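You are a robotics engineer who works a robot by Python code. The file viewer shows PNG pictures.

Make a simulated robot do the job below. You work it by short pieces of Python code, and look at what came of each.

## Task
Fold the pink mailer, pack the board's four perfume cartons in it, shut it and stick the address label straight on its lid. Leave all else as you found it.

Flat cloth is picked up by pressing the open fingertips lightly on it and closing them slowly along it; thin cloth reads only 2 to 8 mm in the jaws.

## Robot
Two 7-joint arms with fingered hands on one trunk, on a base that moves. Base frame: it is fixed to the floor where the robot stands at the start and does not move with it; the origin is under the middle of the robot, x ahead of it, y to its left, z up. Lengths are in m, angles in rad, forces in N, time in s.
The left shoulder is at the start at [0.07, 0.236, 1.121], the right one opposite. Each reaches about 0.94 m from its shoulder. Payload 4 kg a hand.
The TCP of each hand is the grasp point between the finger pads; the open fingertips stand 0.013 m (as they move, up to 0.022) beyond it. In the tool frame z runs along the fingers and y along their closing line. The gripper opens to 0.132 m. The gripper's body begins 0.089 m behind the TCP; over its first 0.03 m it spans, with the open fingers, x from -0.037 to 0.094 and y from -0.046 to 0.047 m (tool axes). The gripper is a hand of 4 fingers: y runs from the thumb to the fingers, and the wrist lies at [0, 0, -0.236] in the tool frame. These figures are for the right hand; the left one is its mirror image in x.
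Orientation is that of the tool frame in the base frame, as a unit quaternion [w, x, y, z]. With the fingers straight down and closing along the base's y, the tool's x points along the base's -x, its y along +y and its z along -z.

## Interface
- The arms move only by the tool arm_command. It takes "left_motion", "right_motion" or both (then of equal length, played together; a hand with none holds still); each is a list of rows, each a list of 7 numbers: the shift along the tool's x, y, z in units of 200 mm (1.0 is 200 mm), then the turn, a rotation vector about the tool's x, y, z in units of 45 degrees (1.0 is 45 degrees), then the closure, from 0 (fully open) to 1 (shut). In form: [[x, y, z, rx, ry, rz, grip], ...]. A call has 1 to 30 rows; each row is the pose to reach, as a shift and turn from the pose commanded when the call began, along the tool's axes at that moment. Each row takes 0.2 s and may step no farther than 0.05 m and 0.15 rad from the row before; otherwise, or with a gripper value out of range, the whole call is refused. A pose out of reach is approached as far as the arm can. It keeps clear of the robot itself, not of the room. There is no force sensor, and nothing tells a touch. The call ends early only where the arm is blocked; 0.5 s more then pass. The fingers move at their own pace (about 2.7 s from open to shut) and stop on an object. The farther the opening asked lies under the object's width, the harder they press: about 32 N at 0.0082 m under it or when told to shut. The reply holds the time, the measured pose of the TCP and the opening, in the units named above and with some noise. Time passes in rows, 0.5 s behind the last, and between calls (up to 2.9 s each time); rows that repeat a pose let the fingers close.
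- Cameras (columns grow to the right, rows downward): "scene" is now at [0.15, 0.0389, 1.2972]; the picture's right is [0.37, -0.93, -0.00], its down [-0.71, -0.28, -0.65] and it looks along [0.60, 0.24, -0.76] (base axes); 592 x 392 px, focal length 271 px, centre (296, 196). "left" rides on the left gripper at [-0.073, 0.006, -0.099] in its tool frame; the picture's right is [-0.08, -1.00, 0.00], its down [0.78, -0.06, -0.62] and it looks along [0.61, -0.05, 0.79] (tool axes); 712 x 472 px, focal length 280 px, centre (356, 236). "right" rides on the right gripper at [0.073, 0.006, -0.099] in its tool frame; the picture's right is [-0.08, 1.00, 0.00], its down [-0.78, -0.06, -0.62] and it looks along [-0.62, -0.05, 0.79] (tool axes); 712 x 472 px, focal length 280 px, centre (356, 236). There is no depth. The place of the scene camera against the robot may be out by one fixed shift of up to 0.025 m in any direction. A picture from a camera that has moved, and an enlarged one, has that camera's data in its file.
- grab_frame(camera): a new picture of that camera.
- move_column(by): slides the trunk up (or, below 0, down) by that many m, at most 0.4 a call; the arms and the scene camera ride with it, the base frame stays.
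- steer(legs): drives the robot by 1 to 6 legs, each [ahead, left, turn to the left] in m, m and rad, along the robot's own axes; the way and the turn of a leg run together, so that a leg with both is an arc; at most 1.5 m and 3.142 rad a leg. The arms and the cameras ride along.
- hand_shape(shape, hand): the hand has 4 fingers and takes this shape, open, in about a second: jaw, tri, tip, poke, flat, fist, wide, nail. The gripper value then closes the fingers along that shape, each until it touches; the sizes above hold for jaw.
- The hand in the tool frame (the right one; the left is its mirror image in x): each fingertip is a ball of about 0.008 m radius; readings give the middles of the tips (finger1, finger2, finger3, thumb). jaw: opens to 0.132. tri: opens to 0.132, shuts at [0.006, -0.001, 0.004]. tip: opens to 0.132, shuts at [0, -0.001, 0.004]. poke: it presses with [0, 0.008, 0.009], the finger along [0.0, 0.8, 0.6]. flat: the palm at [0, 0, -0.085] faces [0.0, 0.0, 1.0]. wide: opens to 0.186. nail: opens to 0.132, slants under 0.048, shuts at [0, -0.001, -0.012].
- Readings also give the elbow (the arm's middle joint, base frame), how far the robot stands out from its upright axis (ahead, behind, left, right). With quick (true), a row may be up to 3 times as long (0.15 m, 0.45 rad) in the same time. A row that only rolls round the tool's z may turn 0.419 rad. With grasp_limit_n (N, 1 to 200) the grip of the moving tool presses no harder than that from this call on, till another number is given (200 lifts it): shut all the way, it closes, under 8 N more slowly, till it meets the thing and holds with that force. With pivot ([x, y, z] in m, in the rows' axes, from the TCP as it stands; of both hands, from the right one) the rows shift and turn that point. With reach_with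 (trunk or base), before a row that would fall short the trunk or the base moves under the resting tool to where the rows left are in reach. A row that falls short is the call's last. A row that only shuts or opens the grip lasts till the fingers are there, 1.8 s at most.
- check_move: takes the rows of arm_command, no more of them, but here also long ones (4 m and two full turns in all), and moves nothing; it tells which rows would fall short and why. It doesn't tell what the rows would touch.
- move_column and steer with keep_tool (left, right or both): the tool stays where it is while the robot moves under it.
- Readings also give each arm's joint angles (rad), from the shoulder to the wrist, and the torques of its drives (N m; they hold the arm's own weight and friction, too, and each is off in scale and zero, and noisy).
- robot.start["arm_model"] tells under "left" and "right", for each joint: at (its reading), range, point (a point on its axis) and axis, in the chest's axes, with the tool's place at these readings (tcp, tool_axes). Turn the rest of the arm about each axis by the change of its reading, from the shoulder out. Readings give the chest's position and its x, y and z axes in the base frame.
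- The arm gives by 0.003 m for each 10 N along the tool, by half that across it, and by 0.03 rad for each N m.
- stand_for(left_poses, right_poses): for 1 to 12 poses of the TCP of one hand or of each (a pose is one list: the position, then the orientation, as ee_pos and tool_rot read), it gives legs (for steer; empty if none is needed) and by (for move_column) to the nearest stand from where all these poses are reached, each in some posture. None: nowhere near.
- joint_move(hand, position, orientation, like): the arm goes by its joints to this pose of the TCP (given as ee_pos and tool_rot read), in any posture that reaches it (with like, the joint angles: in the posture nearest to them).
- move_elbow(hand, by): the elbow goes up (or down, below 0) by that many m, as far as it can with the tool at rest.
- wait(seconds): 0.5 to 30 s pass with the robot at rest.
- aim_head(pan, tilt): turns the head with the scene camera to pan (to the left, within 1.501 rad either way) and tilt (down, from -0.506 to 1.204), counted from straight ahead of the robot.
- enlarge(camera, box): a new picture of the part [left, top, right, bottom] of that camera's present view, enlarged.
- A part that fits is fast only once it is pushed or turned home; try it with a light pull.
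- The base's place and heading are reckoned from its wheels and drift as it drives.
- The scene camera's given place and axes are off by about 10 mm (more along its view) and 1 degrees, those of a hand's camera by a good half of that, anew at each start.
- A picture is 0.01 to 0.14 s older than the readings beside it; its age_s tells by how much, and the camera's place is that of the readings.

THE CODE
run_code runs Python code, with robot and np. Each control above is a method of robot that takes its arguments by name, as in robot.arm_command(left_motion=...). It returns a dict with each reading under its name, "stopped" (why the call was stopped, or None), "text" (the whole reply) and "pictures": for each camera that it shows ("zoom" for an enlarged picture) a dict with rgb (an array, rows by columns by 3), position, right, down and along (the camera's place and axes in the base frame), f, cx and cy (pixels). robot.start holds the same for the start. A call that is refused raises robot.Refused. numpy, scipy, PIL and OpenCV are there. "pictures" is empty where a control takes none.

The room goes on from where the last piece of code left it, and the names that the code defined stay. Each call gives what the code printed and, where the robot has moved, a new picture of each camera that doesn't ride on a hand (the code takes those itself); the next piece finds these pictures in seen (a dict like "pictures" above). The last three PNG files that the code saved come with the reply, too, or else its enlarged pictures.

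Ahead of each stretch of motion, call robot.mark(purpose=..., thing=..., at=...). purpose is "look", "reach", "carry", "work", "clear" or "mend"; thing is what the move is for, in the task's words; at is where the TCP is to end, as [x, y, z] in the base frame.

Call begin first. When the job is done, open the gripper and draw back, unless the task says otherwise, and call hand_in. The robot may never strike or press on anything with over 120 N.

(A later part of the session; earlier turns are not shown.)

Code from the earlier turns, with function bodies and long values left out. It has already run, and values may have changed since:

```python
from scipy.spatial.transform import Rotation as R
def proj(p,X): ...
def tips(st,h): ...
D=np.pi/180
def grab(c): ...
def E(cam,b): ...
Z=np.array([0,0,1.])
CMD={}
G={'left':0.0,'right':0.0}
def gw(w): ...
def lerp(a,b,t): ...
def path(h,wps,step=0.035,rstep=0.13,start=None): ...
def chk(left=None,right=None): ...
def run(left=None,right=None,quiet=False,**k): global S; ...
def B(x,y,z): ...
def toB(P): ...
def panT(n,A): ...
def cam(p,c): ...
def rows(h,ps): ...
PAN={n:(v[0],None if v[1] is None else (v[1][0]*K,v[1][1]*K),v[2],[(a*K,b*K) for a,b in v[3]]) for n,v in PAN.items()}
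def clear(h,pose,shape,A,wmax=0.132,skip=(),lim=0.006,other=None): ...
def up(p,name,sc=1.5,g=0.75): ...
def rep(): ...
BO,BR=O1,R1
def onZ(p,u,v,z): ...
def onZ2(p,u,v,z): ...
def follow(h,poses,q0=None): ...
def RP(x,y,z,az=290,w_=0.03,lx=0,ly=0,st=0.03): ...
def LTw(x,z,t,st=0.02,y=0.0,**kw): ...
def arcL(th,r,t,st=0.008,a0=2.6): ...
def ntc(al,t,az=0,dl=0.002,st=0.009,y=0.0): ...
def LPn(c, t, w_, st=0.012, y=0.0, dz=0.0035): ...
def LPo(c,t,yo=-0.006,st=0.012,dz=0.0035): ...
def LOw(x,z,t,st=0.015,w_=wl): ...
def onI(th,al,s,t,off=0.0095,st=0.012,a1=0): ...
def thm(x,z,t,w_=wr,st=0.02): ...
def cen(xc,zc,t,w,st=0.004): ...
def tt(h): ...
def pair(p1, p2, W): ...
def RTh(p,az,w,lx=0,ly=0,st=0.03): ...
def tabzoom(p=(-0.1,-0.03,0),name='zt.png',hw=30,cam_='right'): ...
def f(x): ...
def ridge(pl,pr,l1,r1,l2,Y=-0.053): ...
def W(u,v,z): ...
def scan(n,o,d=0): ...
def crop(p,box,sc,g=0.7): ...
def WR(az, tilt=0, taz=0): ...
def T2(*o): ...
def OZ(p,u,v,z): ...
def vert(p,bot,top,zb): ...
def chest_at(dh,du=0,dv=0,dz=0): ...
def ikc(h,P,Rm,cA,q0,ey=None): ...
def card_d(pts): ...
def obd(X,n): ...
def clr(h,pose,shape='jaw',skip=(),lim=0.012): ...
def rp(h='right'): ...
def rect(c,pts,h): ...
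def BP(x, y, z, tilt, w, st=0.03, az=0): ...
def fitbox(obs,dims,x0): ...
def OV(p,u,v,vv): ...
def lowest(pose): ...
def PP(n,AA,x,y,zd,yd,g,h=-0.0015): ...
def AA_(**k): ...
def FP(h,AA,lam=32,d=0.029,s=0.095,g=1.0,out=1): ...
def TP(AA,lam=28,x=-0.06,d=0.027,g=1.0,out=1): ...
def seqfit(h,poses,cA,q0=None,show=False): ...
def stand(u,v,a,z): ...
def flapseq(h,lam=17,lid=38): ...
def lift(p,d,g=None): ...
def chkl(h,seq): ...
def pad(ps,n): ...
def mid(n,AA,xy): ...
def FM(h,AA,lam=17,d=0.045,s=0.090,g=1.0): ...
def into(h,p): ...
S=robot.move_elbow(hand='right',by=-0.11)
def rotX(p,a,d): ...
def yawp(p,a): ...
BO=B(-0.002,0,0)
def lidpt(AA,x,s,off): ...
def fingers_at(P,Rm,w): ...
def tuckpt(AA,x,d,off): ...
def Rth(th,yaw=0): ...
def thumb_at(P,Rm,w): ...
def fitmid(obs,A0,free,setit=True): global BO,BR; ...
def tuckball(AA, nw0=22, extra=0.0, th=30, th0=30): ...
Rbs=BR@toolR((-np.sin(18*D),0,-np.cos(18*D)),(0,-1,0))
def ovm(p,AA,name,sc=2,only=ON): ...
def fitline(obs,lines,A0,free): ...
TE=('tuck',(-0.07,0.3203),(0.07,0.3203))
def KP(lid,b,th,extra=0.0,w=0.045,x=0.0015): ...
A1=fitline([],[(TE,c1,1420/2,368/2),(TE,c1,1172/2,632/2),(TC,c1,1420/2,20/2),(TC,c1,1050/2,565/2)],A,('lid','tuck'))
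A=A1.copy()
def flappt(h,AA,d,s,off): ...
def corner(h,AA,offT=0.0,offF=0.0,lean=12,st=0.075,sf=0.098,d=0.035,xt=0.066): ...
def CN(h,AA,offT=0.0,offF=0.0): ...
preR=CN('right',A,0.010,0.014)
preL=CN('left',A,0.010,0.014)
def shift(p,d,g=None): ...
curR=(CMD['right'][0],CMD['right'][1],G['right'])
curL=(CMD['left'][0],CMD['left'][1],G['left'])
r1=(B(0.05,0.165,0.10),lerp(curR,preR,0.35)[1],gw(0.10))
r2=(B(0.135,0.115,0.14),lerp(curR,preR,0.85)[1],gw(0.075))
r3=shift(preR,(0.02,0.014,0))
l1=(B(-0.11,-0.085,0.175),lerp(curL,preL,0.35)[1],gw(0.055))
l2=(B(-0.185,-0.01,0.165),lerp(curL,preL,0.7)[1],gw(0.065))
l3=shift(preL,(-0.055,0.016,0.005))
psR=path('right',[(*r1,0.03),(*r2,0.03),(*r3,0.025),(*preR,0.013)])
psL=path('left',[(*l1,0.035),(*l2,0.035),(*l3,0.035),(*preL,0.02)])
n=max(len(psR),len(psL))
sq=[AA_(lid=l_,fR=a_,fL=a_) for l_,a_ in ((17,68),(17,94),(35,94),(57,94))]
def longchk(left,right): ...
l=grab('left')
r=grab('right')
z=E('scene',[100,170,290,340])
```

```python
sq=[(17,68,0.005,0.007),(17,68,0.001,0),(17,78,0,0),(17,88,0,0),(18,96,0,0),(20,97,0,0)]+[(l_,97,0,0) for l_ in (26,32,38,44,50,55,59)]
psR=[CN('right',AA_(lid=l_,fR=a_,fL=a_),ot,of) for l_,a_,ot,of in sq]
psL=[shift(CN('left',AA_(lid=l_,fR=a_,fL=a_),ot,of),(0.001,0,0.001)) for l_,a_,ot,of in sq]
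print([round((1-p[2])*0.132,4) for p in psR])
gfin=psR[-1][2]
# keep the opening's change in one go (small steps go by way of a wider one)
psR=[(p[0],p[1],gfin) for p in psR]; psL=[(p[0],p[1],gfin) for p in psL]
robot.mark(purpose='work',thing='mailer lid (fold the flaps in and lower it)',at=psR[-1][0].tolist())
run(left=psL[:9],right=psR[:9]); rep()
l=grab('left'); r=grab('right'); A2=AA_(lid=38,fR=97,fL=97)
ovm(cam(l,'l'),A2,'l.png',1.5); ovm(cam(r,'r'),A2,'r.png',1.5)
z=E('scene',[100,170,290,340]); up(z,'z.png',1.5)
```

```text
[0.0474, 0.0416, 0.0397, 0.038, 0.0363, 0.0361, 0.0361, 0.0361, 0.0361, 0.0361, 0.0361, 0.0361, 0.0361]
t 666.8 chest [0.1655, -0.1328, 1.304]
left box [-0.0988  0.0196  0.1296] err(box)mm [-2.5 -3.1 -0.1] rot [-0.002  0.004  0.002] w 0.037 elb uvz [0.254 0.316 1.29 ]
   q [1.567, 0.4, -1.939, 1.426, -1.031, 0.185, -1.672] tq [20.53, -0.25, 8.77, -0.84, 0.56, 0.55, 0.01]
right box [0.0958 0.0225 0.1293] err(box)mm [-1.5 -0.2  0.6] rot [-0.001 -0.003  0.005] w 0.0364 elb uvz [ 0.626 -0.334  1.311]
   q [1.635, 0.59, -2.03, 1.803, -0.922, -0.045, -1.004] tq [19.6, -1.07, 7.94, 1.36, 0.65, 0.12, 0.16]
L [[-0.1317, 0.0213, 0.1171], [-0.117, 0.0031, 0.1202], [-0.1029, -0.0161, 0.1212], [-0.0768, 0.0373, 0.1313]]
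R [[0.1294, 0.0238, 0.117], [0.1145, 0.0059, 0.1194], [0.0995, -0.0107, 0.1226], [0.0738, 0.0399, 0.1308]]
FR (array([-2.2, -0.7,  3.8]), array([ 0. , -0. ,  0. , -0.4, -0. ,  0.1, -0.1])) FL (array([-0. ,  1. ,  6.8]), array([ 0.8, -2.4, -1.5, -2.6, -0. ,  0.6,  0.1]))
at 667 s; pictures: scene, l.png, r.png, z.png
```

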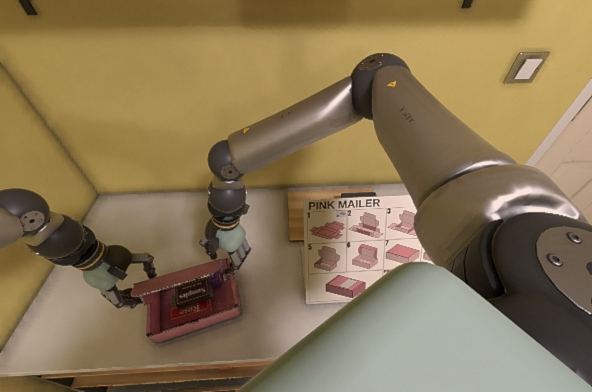

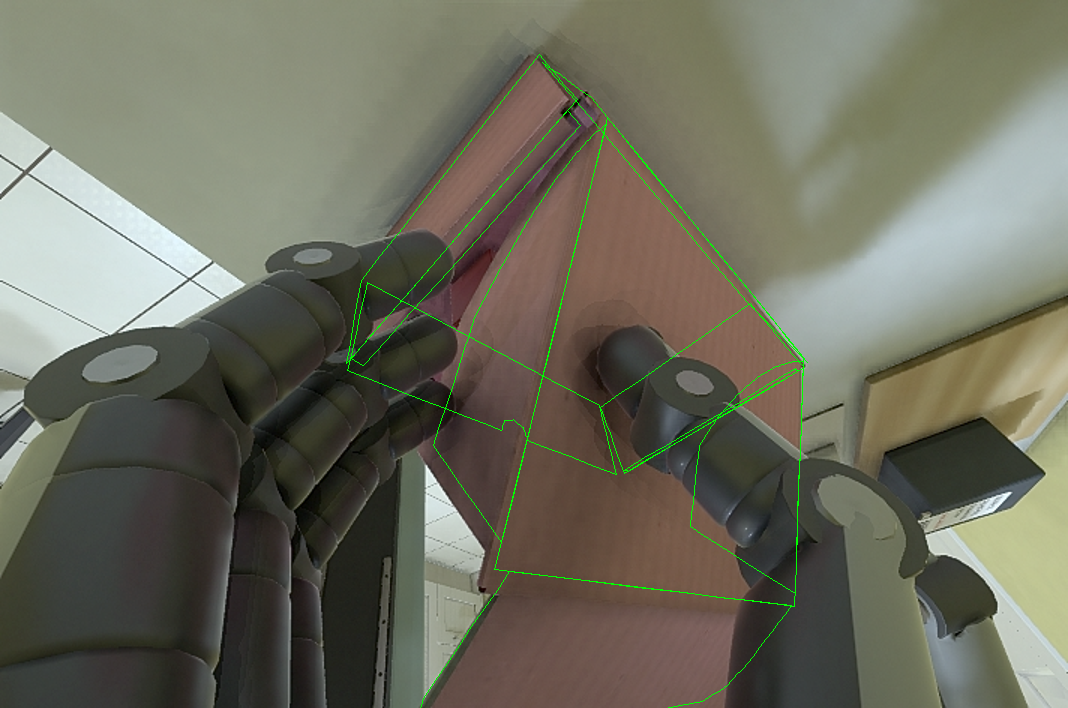

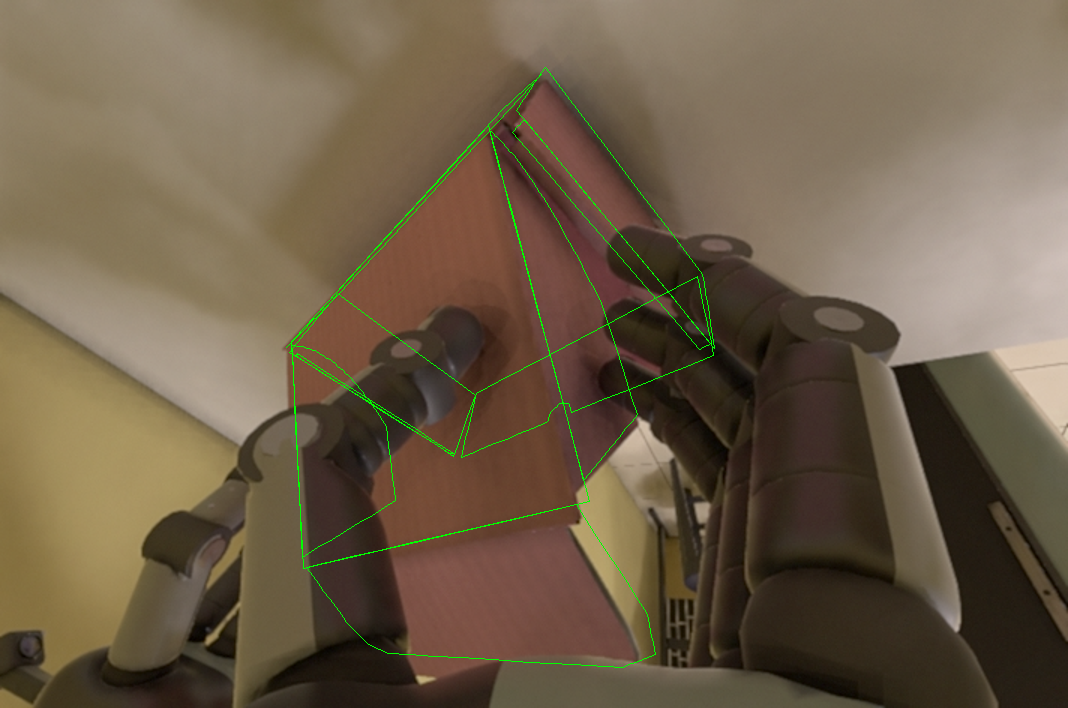

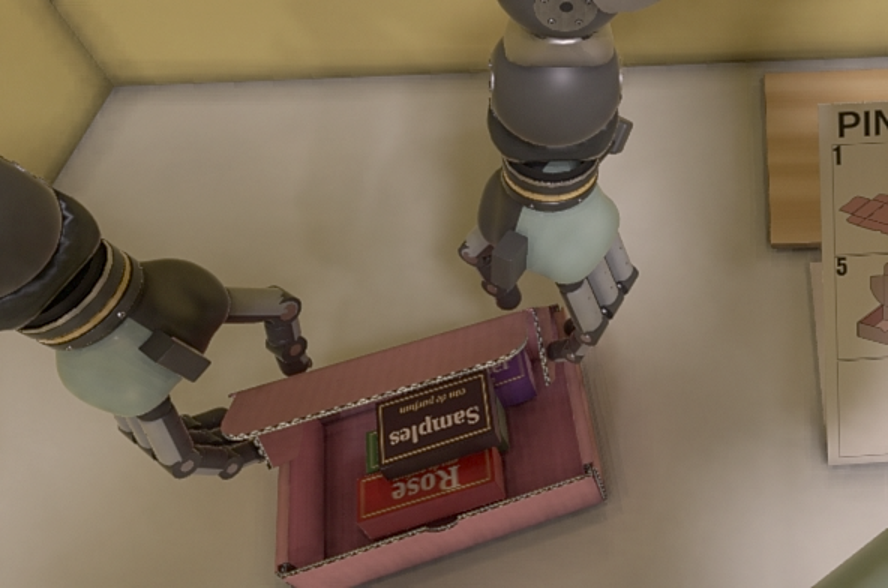

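```python
run(left=psL[9:],right=psR[9:]); rep()
l=grab('left'); r=grab('right'); A2=AA_(lid=59,fR=97,fL=97)
ovm(cam(l,'l'),A2,'l.png',1.5); ovm(cam(r,'r'),A2,'r.png',1.5)
z=E('scene',[100,170,290,340]); up(z,'z.png',1.5)
```

```text
t 668.5 chest [0.1656, -0.1329, 1.3039]
left box [-0.0983  0.0013  0.1043] err(box)mm [-1.8 -1.6 -0.9] rot [-0.001 -0.006  0.002] w 0.037 elb uvz [0.167 0.365 1.257]
   q [1.443, 0.684, -1.929, 1.709, -0.67, -0.04, -1.854] tq [17.34, 1.19, 8.14, 1.51, 0.43, 0.54, 0.02]
right box [0.0955 0.0037 0.1065] err(box)mm [-2.   0.9  2.3] rot [-0.003 -0.001 -0.003] w 0.0367 elb uvz [ 0.625 -0.387  1.277]
   q [1.52, 0.738, -2.098, 2.04, -0.609, -0.508, -1.204] tq [18.18, 0.36, 8.34, 2.55, 0.98, -0.09, 0.35]
L [[-0.1285, 0.0088, 0.0877], [-0.115, -0.0106, 0.0879], [-0.1021, -0.0295, 0.0871], [-0.0762, 0.0167, 0.1148]]
R [[0.1265, 0.0105, 0.09], [0.1126, -0.0083, 0.0896], [0.0996, -0.0278, 0.0897], [0.0736, 0.0186, 0.1161]]
FR (array([-1.5, -1. ,  4.7]), array([-1.5,  1.3,  0.4,  0.2,  0.3, -0. ,  0.1])) FL (array([ 0.6, -0.4,  1.8]), array([ 0.7, -0.6, -0.5, -1.2,  0. ,  0.4,  0.1]))
at 669 s; pictures: scene, l.png, r.png, z.png
```

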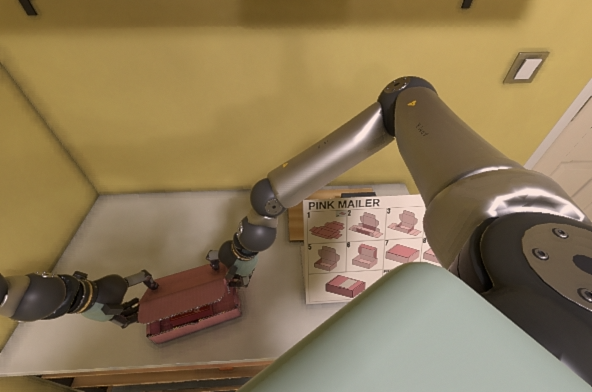

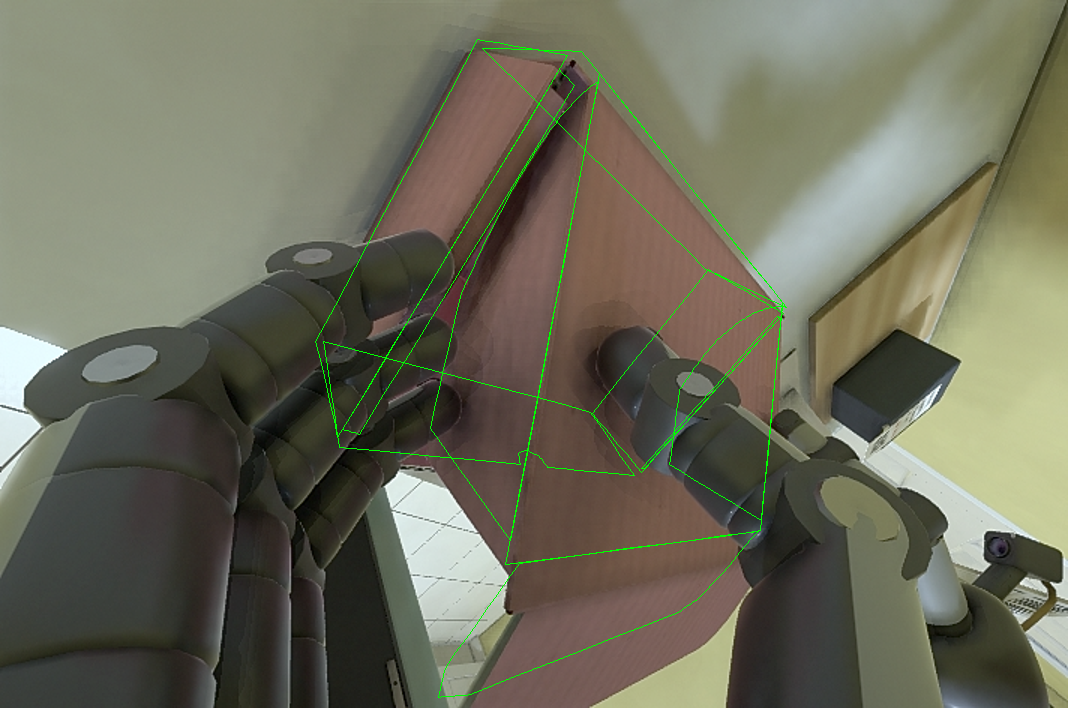

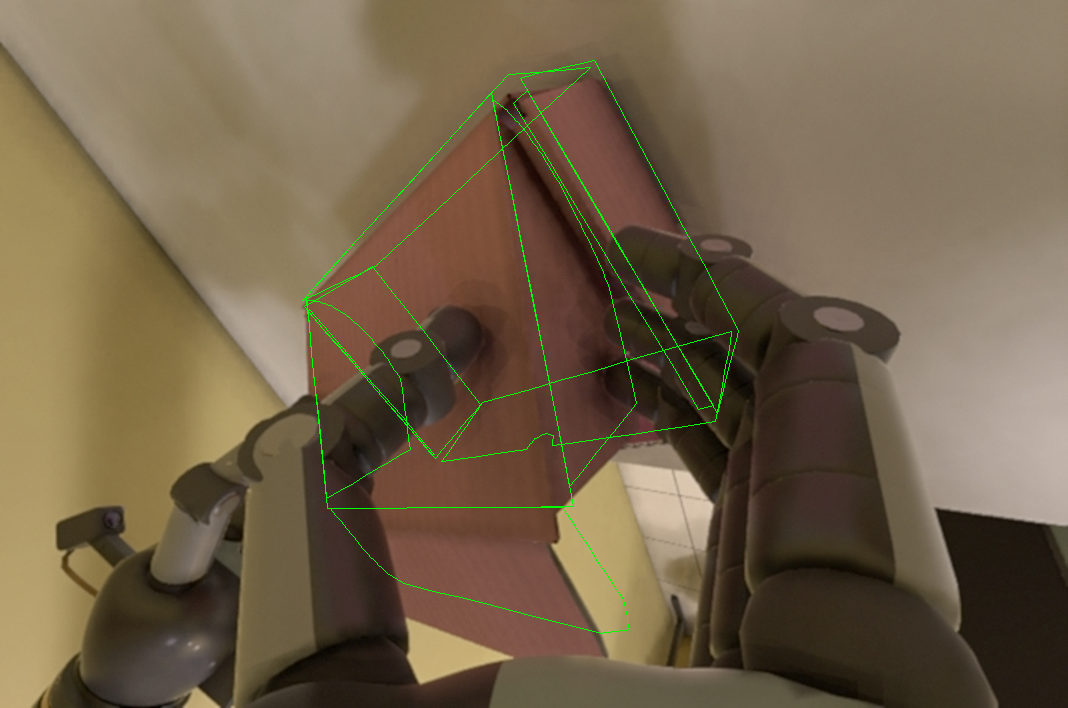

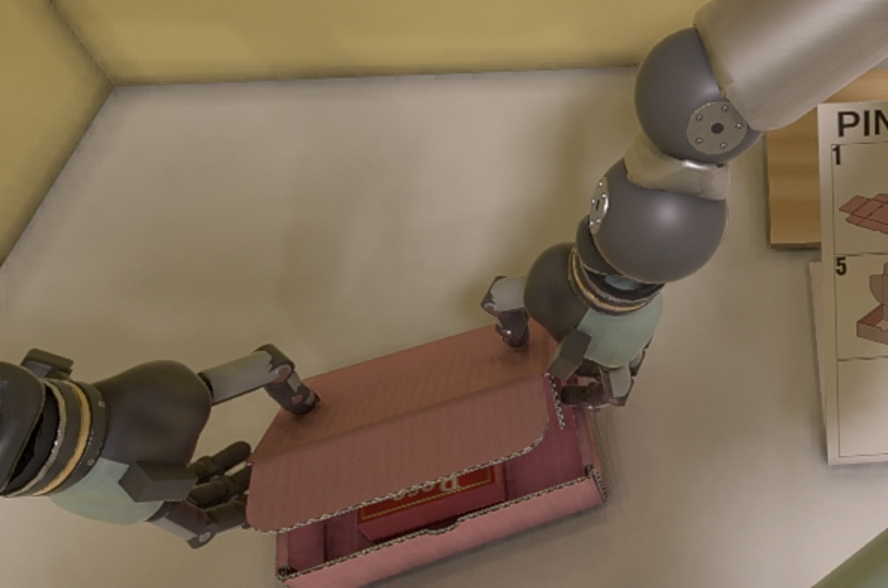

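```python
BO=B(-0.001,-0.006,0); A=AA_(lid=55,fR=90,fL=90,tuck=28)
curR=(CMD['right'][0],CMD['right'][1],G['right']); curL=(CMD['left'][0],CMD['left'][1],G['left'])
wR=(1-curR[2])*0.132; Tr=curR[0]+curR[1]@np.array([0,-(wR/2+0.0102),0.0048])
psR=[thumb_at(Tr,curR[1],w_) for w_ in (wR+0.007,wR+0.014)]
pre=thumb_at(tuckball(A,nw0=25,extra=0.024,th=25,th0=25),Rth(25),0.045)
l1=shift(curL,(-0.016,0.004,0.012),gw(0.045))
l2=(B(-0.135,-0.03,0.175),lerp(curL,pre,0.4)[1],gw(0.045)); l3=(B(-0.075,-0.095,0.19),lerp(curL,pre,0.8)[1],gw(0.045))
psL=path('left',[(*l1,0.011),(*l2,0.03),(*l3,0.032),(*pre,0.03)])
for b in psL: print(toB(b[0]).round(3),clear('left',b,'jaw',A,lim=0.009,other=('right',psR[-1],'jaw',0.132)))
t=chk(left=psL,right=psR)
```

```text
[-0.103  0.011  0.111] [('lid', 'th2', 4), ('fL', 'f3_2', 2)]
[-0.111  0.013  0.117] []
[-0.119 -0.001  0.136] []
[-0.127 -0.016  0.156] []
[-0.135 -0.03   0.175] []
[-0.115 -0.052  0.18 ] []
[-0.095 -0.073  0.185] []
[-0.075 -0.095  0.19 ] []
[-0.05  -0.107  0.186] []
[-0.025 -0.119  0.182] []
[ 0.    -0.132  0.177] []
every row is in reach
left fingertips at the last pose, as now bent (base frame): [[0.334, 0.204, 0.915], [0.349, 0.186, 0.915], [0.363, 0.168, 0.915], [0.386, 0.216, 0.939]]
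right fingertips at the last pose, as now bent (base frame): [[0.562, 0.187, 0.838], [0.539, 0.186, 0.838], [0.516, 0.183, 0.837], [0.535, 0.233, 0.864]]
at 669 s; pictures: scene
```

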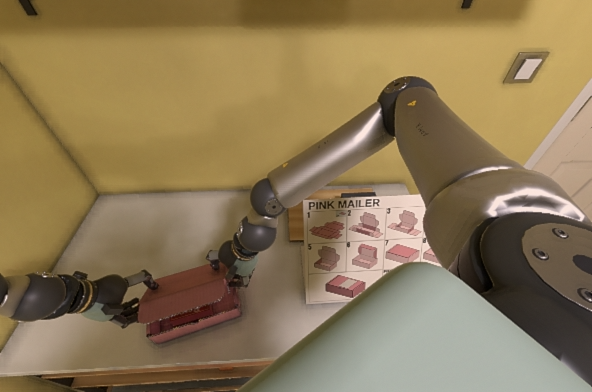

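```python
robot.mark(purpose='reach',thing='mailer lid tuck flap',at=pre[0].tolist())
run(left=psL,right=psR); rep()
l=grab('left'); r=grab('right')
ovm(cam(l,'l'),A,'l.png',2); ovm(cam(r,'r'),A,'r.png',2)
```

```text
t 672.0 chest [0.1649, -0.1341, 1.3025]
left box [-0.001  -0.1322  0.177 ] err(box)mm [-1.  -0.6 -0.5] rot [-0.    -0.002 -0.   ] w 0.0448 elb uvz [0.307 0.262 1.343]
   q [1.73, 0.171, -2.037, 2.327, -1.257, -0.604, 0.281] tq [15.08, 1.64, 7.1, 0.8, -0.16, -0.32, -0.01]
right box [0.1027 0.0055 0.1032] err(box)mm [-0.9  0.2  2.3] rot [-0.003  0.004 -0.006] w 0.049 elb uvz [ 0.626 -0.391  1.274]
   q [1.527, 0.75, -2.119, 2.053, -0.588, -0.513, -1.21] tq [15.05, 0.43, 6.25, 3.9, 0.27, 0.35, 0.18]
L [[-0.0237, -0.1579, 0.16], [-0.0009, -0.1578, 0.16], [0.0226, -0.1585, 0.1595], [-0.0014, -0.1018, 0.1875]]
R [[0.1379, 0.0085, 0.083], [0.1252, -0.0097, 0.0836], [0.1117, -0.0295, 0.0832], [0.0771, 0.0236, 0.1156]]
FR (array([-0.3, -3.8,  2.4]), array([-2.3,  1.6,  0.3,  0.5,  0.4, -0.3, -0. ])) FL (array([-0.2,  3.3, -6. ]), array([-0.4, -0.8,  0.3, -0.1, -0.2, -0. ,  0.1]))
at 672 s; pictures: scene, l.png, r.png
```

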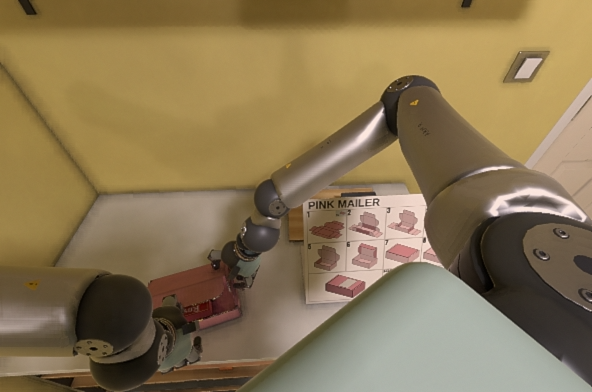

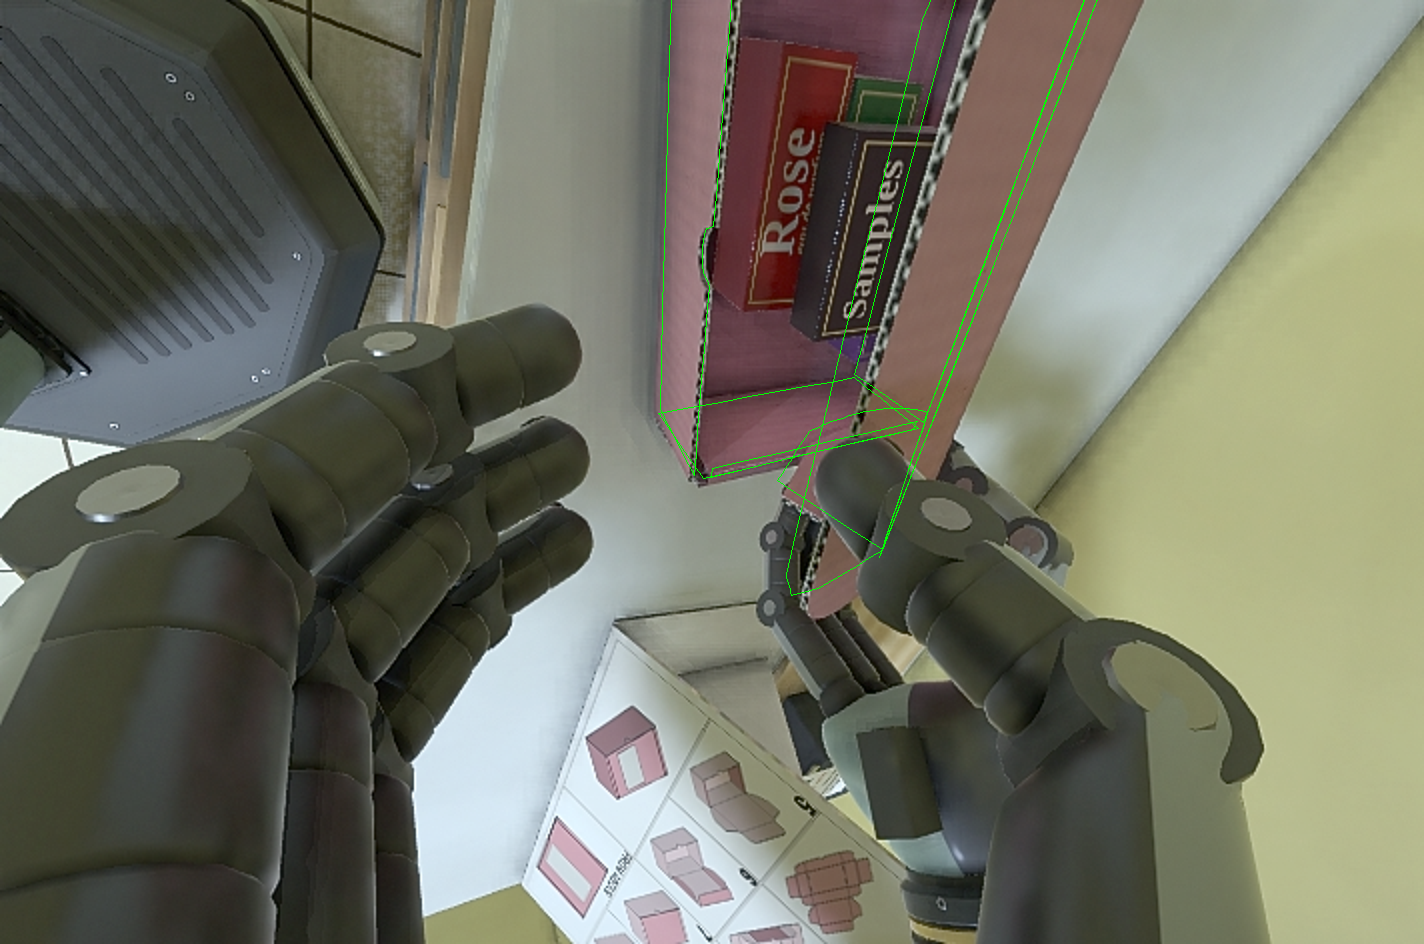

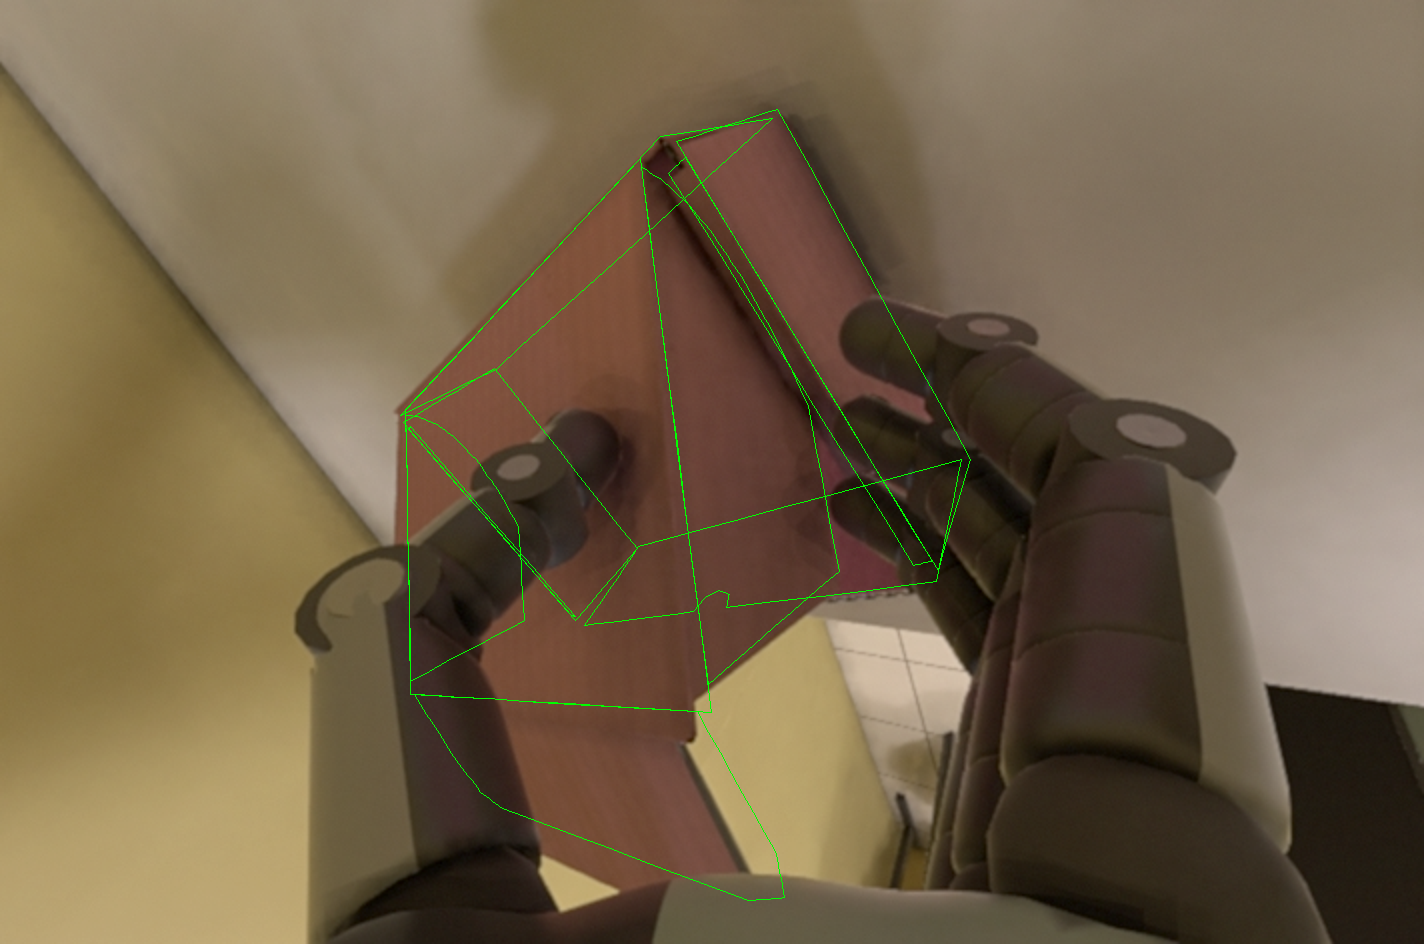

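```python
c1=cam(l,'l'); c2=cam(r,'r')
TRt=('tuck',(0.0919,0.2629),(0.0919,0.2995))
A1=fitline([(('lid',(0.0964,0.2629)),c2,690/2,735/2),(('tuck',(0.0712,0.3203)),c1,806/2,600/2),(('fR',(0.1502,0.2382)),c1,784/2,492/2)],[(TE,c1,983/2,5/2),(TE,c1,858/2,430/2),(TE,c1,935/2,165/2),(TRt,c2,741/2,868/2)],A,('lid','tuck'))
tip=toB(mid('tuck',A1,(0,0.3203))); print(tip,toB(mid('tuck',A,(0,0.3203))))
# where the camera's plane through the edge passes, at a few heights
for z_ in (0.155,0.160,0.165,0.170): print(z_,onZ(c1,900/2,287/2,z_))
print('thumb px',proj(c1,tips(S,'left')[3][None])*2, 'cam',toB(c1['position']))
ovm(c1,A1,'l.png',2); ovm(c2,A1,'r.png',2)
```

```text
{'lid': 52.5, 'tuck': 26.3} [ 1.2  1.2 -2.2  0.6  3.6 -1.3 -0.3  2.1 -1.   0.4  0.4  0.5  1.2 -0.1
 -0. ]
[ 0.     -0.0811  0.1632] [ 0.     -0.0858  0.1547]
0.155 [-0.0238 -0.0732  0.155 ]
0.16 [-0.0261 -0.0783  0.16  ]
0.165 [-0.0284 -0.0834  0.165 ]
0.17 [-0.0307 -0.0885  0.17  ]
thumb px [[863.0895 471.6163]] cam [-0.0675 -0.1705  0.2505]
at 672 s; pictures: l.png, r.png
```

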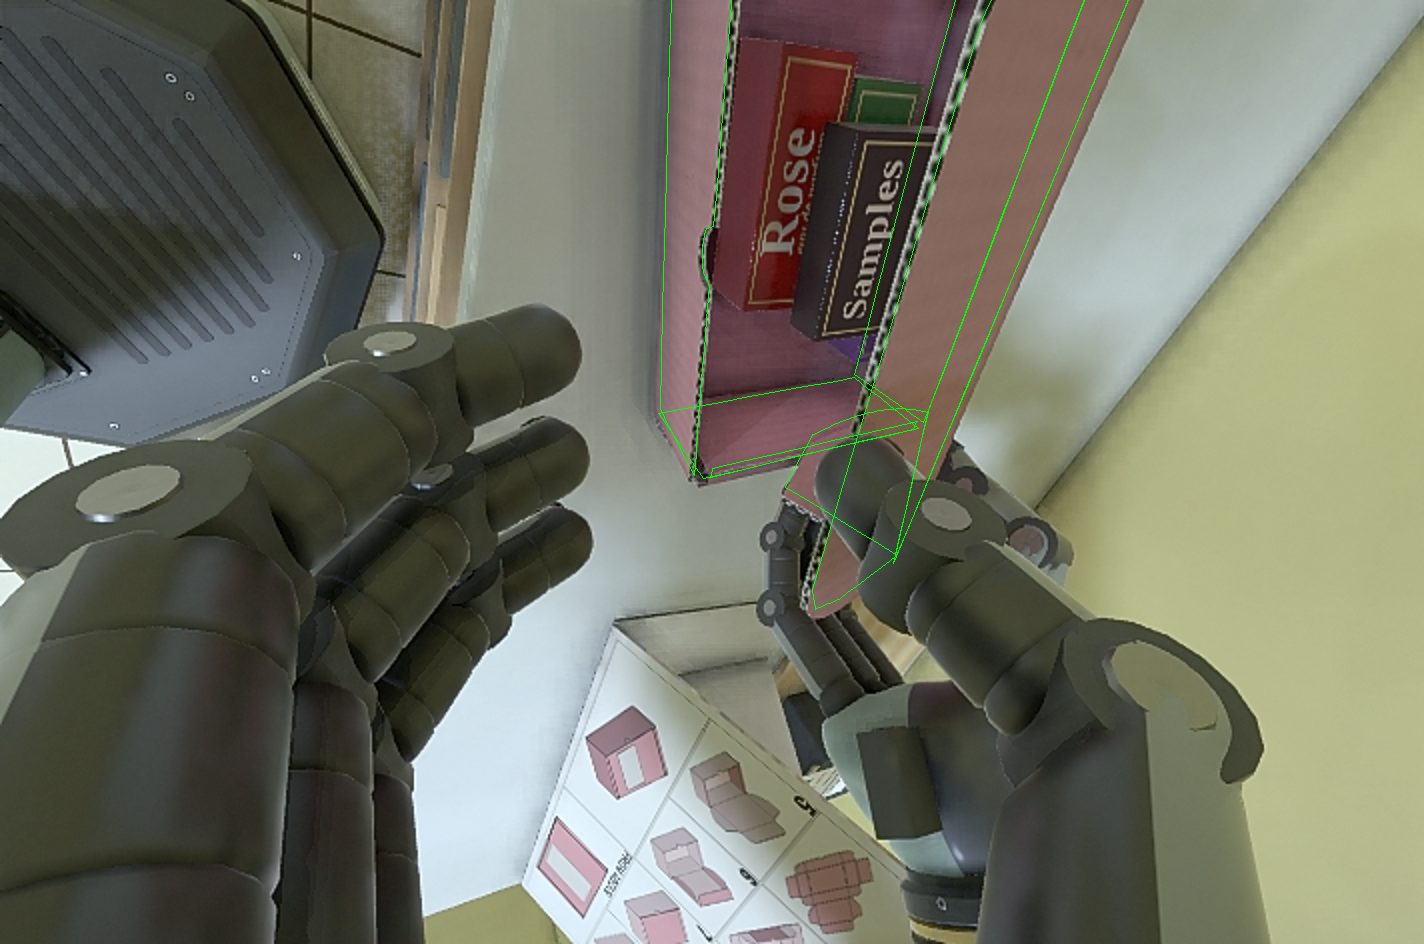

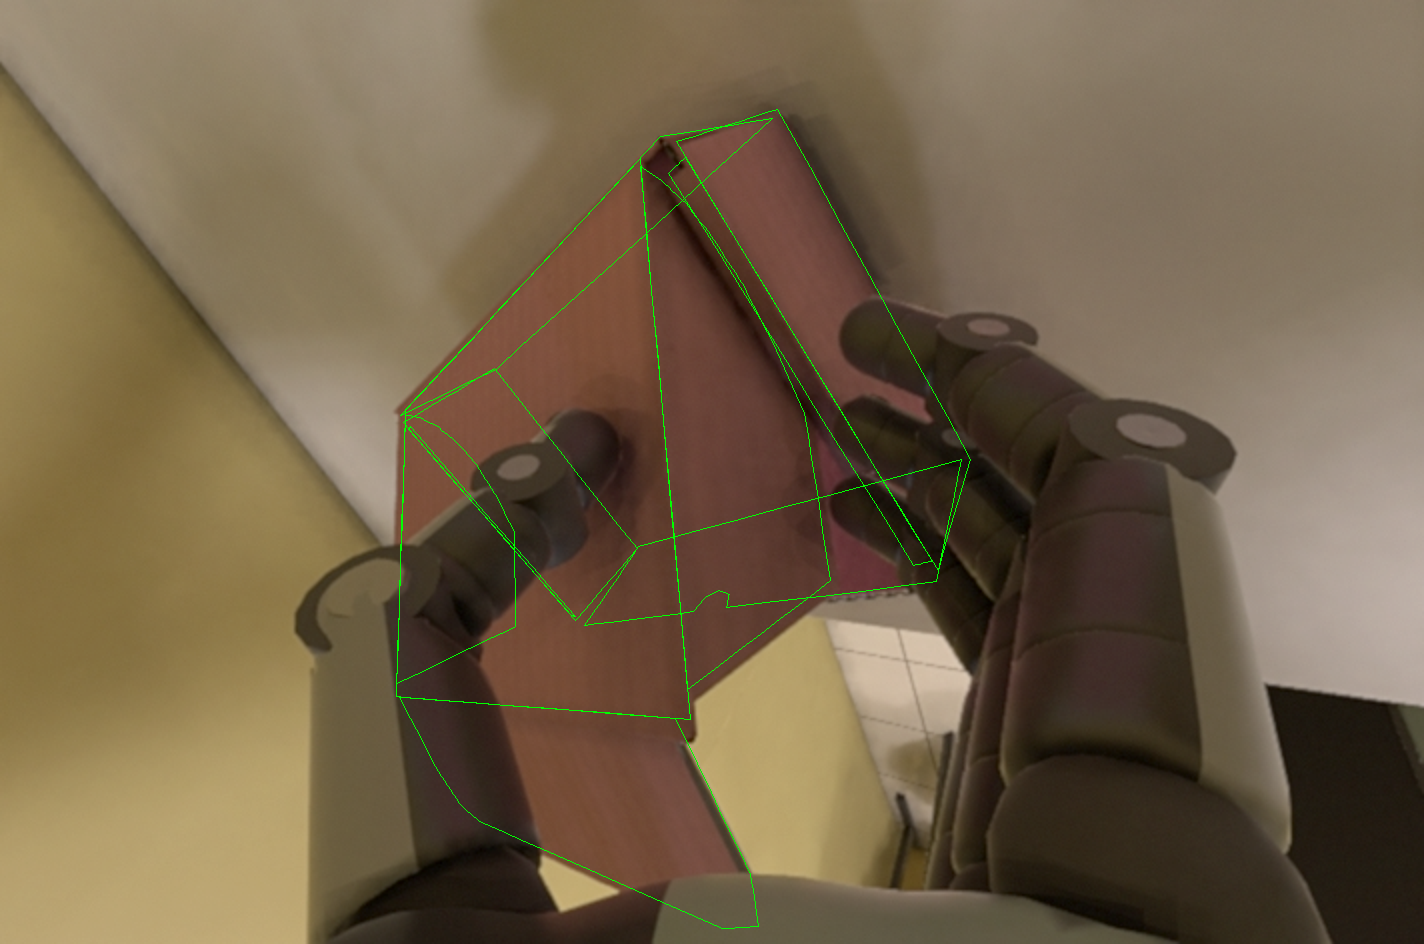

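```python
YT=0.2649
def shp(poly,dy,cond=lambda y:True): return [(x,y+dy if cond(y) else y) for x,y in poly]
par,pt,ax,poly=PAN['tuck']; PAN['tuck']=(par,(0,YT),ax,shp(poly,0.002))
par,pt,ax,poly=PAN['lid']; PAN['lid']=(par,pt,ax,shp(poly,0.002,lambda y:y>0.2))
def tuckpt(AA,x,d,off):
    Rp,tp=panT('tuck',AA); return BO+BR@(Rp@np.array([x,YT+d,-off])+tp-Z*0.0015)
TE=('tuck',(-0.07,YT+0.0574),(0.07,YT+0.0574)); TC=('tuck',(-0.07,YT),(0.07,YT)); TRt=('tuck',(0.0919,YT),(0.0919,YT+0.0366))
A=fitline([(('lid',(0.0964,YT)),c2,690/2,735/2),(('tuck',(0.0712,YT+0.0574)),c1,806/2,600/2)],[(TE,c1,983/2,5/2),(TE,c1,858/2,430/2),(TE,c1,935/2,165/2),(TRt,c2,741/2,868/2)],A,('lid','tuck'))
print(toB(mid('tuck',A,(0,YT+0.0574))))
def KP(lid,b,th,extra=0.0,w=0.045,x=0.001):
    return thumb_at(tuckball(AA_(lid=lid,tuck=b),nw0=16,extra=extra,th=th,th0=22)+BR@np.array([x,0.0006,0.0005]),Rth(th),w)
l0,b0=A['lid'],A['tuck']
ps=path('left',[(*KP(l0,b0,22,0.008),0.012)])+[KP(l0,b0,22,0.003),KP(l0,b0,22),KP(l0+1.5,b0+3,24),KP(l0+3,b0+7,26),KP(l0+4,b0+11,28)]
robot.mark(purpose='work',thing='mailer lid tuck flap (bend it in)',at=KP(62,97,22)[0].tolist())
run(left=ps); rep()
l=grab('left'); r=grab('right'); A2=AA_(lid=l0+4,tuck=b0+11)
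ovm(cam(l,'l'),A2,'l.png',2); ovm(cam(r,'r'),A2,'r.png',2)
```

```text
{'lid': 52.7, 'tuck': 25.6} [ 0.4 -0.1 -1.1  0.4  2.1 -0.6  0.1  0.1  0.3  0.6 -0.  -0. ]
[ 0.     -0.0828  0.1646]
t 674.0 chest [0.1649, -0.1343, 1.3025]
left box [ 0.0013 -0.1245  0.1424] err(box)mm [ 0.3  0.6 -0.3] rot [ 0.    -0.002 -0.002] w 0.0453 elb uvz [0.314 0.251 1.307]
   q [1.639, 0.145, -2.11, 2.262, -1.225, -0.754, 0.248] tq [15.39, 1.49, 6.34, 1.26, -0.31, 0.02, -0.02]
right box [0.103  0.0046 0.1017] err(box)mm [-0.6 -0.8  0.8] rot [-0.003 -0.001 -0.004] w 0.049 elb uvz [ 0.625 -0.388  1.274]
   q [1.527, 0.749, -2.119, 2.051, -0.59, -0.513, -1.211] tq [16.58, 0.98, 7.56, 2.67, 0.7, -0.09, 0.18]
L [[-0.0214, -0.1493, 0.124], [0.0014, -0.1492, 0.124], [0.0249, -0.1499, 0.1235], [0.001, -0.0945, 0.155]]
R [[0.1382, 0.0076, 0.0816], [0.1255, -0.0106, 0.0822], [0.1121, -0.0304, 0.0818], [0.0773, 0.0226, 0.114]]
FR (array([-1.2, -1.4,  3.1]), array([-2.2,  1.9,  0.5,  0.3,  0.4, -0.2, -0.1])) FL (array([-1.2,  1.8, -5. ]), array([-0. , -1.2, -0.2,  0. , -0.2, -0. ,  0.1]))
at 674 s; pictures: scene, l.png, r.png
```

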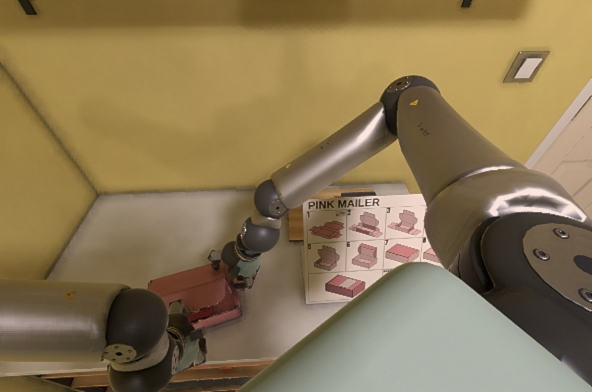

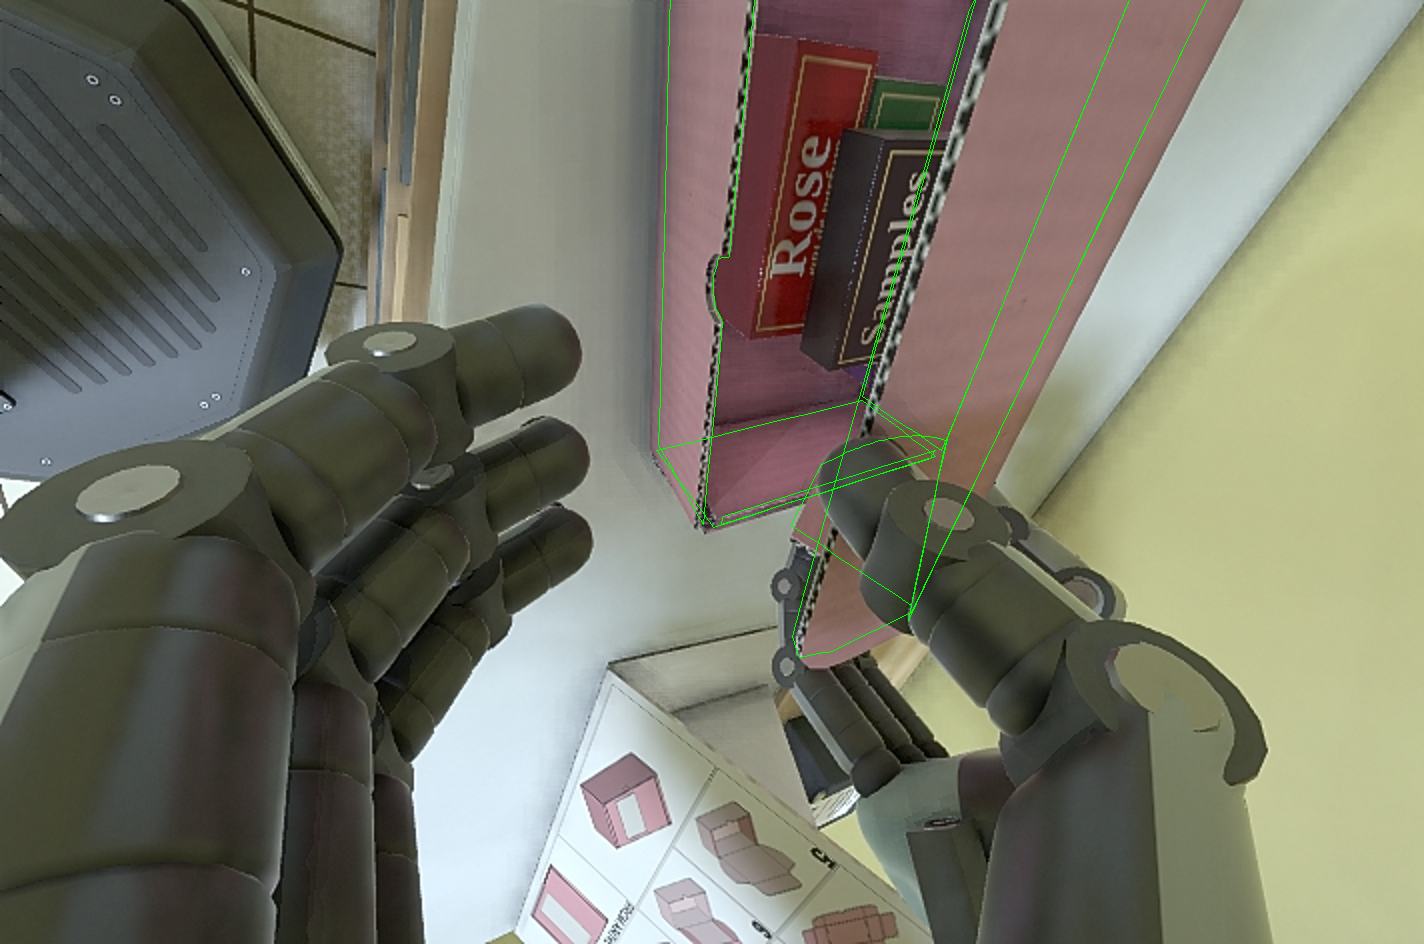

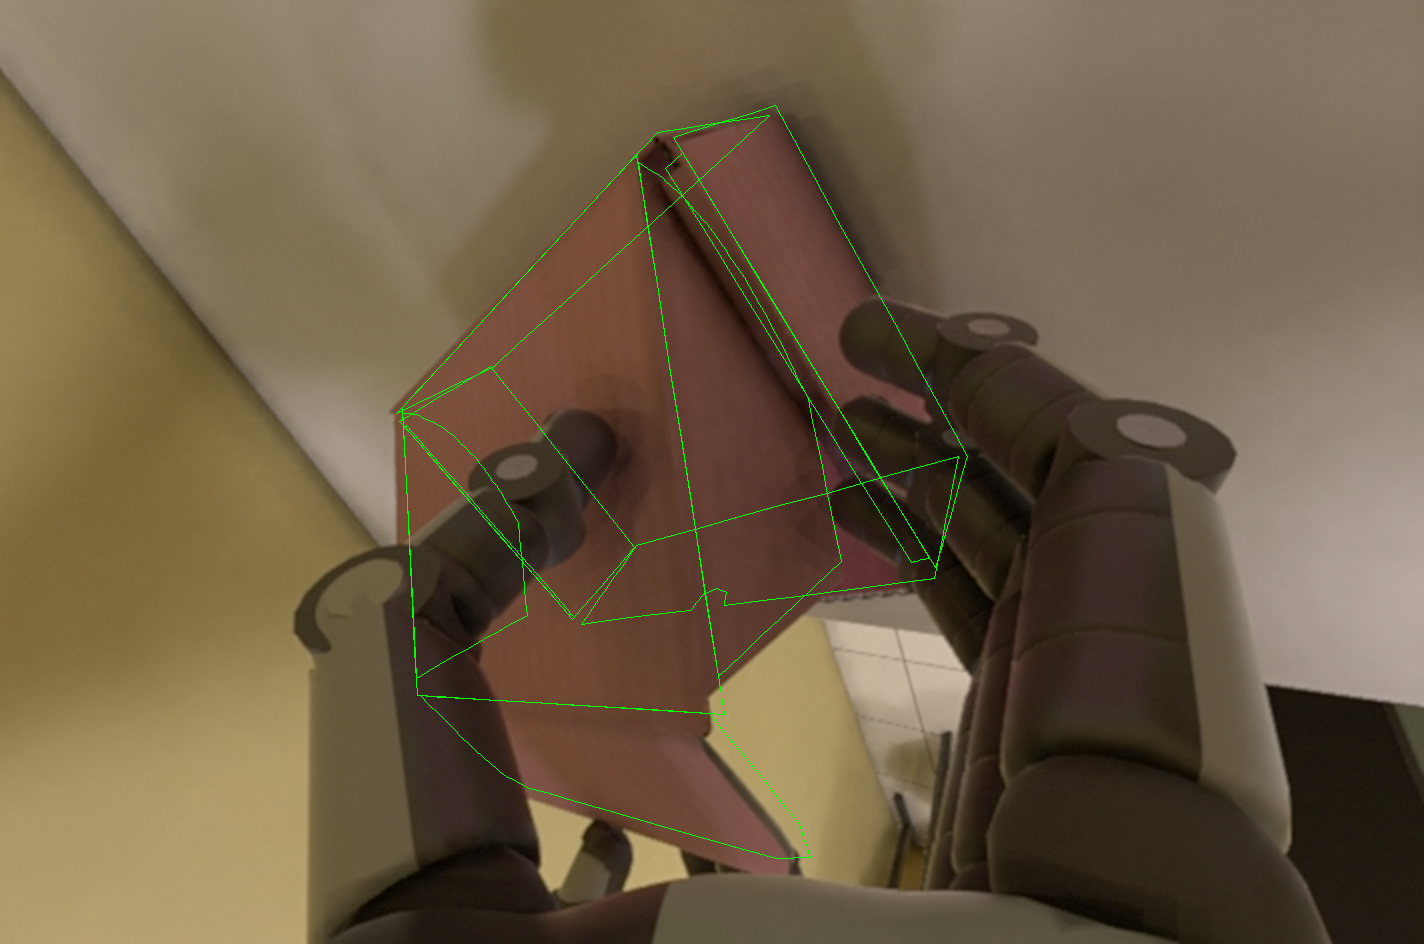

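```python
A=AA_(lid=54.5,tuck=39)
curR=(CMD['right'][0],CMD['right'][1],G['right'])
bs=fingers_at(B(0,0.0733+0.008+0.0008,0.041),Rbs,0.116); bs2=fingers_at(B(0,0.089,0.055),Rbs,0.116)
r3=shift(curR,(0.016,0.016,0.016),gw(0.062)); r2=(B(0.115,0.10,0.125),lerp(curR,bs,0.3)[1],gw(0.085)); r1=(B(0.04,0.158,0.088),lerp(curR,bs,0.85)[1],gw(0.116))
psR=path('right',[(*r3,0.015),(*r2,0.03),(*r1,0.03),(*bs2,0.025),(*bs,0.008)])
for a in psR: print(toB(a[0]).round(3),clear('right',a,'jaw',A,lim=0.006),clr('right',a,lim=0.03))
def KP(lid,b,th,extra=0.0,w=0.045,x=0.0):
    return thumb_at(tuckball(AA_(lid=lid,tuck=b),nw0=30,extra=extra,th=th,th0=28)+BR@np.array([x,0,0.0003]),Rth(th),w)
print(toB(KP(54.5,39,28)[0]),toB(CMD['left'][0]))
psL=[KP(l_,b_,28) for l_,b_ in ((55,44),(56,50),(56.5,56),(57,63),(58,70))]
t=chk(right=psR); t2=chk(left=psL)
```

```text
[0.112 0.013 0.109] [] []
[0.12  0.021 0.117] [] []
[0.118 0.048 0.12 ] [] []
[0.117 0.074 0.122] [] []
[0.115 0.1   0.125] [] []
[0.1   0.112 0.118] [] []
[0.085 0.123 0.11 ] [] []
[0.07  0.135 0.103] [] []
[0.055 0.146 0.095] [] []
[0.04  0.158 0.088] [] []
[0.021 0.157 0.074] [] []
[0.002 0.155 0.06 ] [('back', 'f3_2', 5), ('lid', 'f3_2', 5)] []
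[0.002 0.152 0.053] [('back', 'f3_2', 2), ('lid', 'f3_2', 3)] []
[0.002 0.148 0.046] [('back', 'f3_2', -1), ('lid', 'f3_2', 1)] []
[-0.     -0.1238  0.1457] [ 0.001  -0.1251  0.1427]
every row is in reach
right fingertips at the last pose, as now bent (base frame): [[0.571, 0.339, 0.788], [0.557, 0.356, 0.795], [0.543, 0.373, 0.802], [0.609, 0.398, 0.796]]
every row is in reach
left fingertips at the last pose, as now bent (base frame): [[0.341, 0.209, 0.841], [0.356, 0.191, 0.841], [0.37, 0.173, 0.84], [0.398, 0.226, 0.872]]
at 674 s; pictures: scene
```

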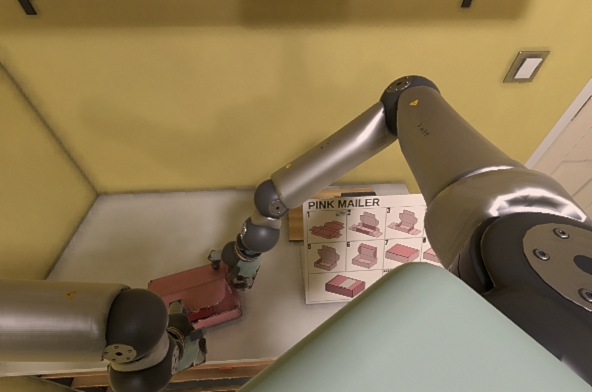

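```python
curL=(CMD['left'][0],CMD['left'][1],G['left'])
psL=[curL]*(len(psR)-1)+[KP(l_,b_,28) for l_,b_ in ((56,44),(56.5,50),(57,56),(57.5,63),(58,70))]
robot.mark(purpose='work',thing='mailer lid tuck flap (bend it in)',at=psL[-1][0].tolist())
run(left=psL,right=psR); rep()
l=grab('left'); r=grab('right'); A2=AA_(lid=58,tuck=70)
ovm(cam(l,'l'),A2,'l.png',2); ovm(cam(r,'r'),A2,'r.png',1.5)
```

```text
t 678.1 chest [0.1658, -0.1328, 1.2983]
left box [-0.0003 -0.1221  0.1062] err(box)mm [-0.3 -2.2 -0.2] rot [ 0.002 -0.002  0.   ] w 0.0448 elb uvz [0.31  0.254 1.283]
   q [1.576, 0.148, -2.168, 2.19, -1.136, -0.819, 0.15] tq [15.38, 1.66, 6.22, 0.65, -0.19, -0.35, -0.05]
right box [-0.0013  0.149   0.0471] err(box)mm [-2.9  0.7  1.3] rot [-0.005 -0.    -0.002] w 0.1145 elb uvz [ 0.588 -0.206  1.215]
   q [1.354, 0.201, -1.89, 0.887, -0.883, 0.22, -0.524] tq [21.69, -0.51, 5.76, 1.92, -0.22, 0.6, 0.21]
L [[-0.023, -0.1468, 0.0878], [-0.0002, -0.1467, 0.0878], [0.0233, -0.1474, 0.0872], [-0.0001, -0.092, 0.1177]]
R [[0.0189, 0.0836, 0.0353], [-0.0033, 0.0848, 0.043], [-0.0249, 0.0828, 0.05], [-0.0023, 0.2164, 0.0436]]
FR (array([ 1.3, -3.4,  7.8]), array([ 0.8,  0.2, -1.5, -0. ,  0.1,  0.2, -0.1])) FL (array([-0.7,  3.4, -6.5]), array([-0.2, -1.1, -0.4,  0.2, -0.2, -0.2,  0.1]))
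at 678 s; pictures: scene, l.png, r.png
```

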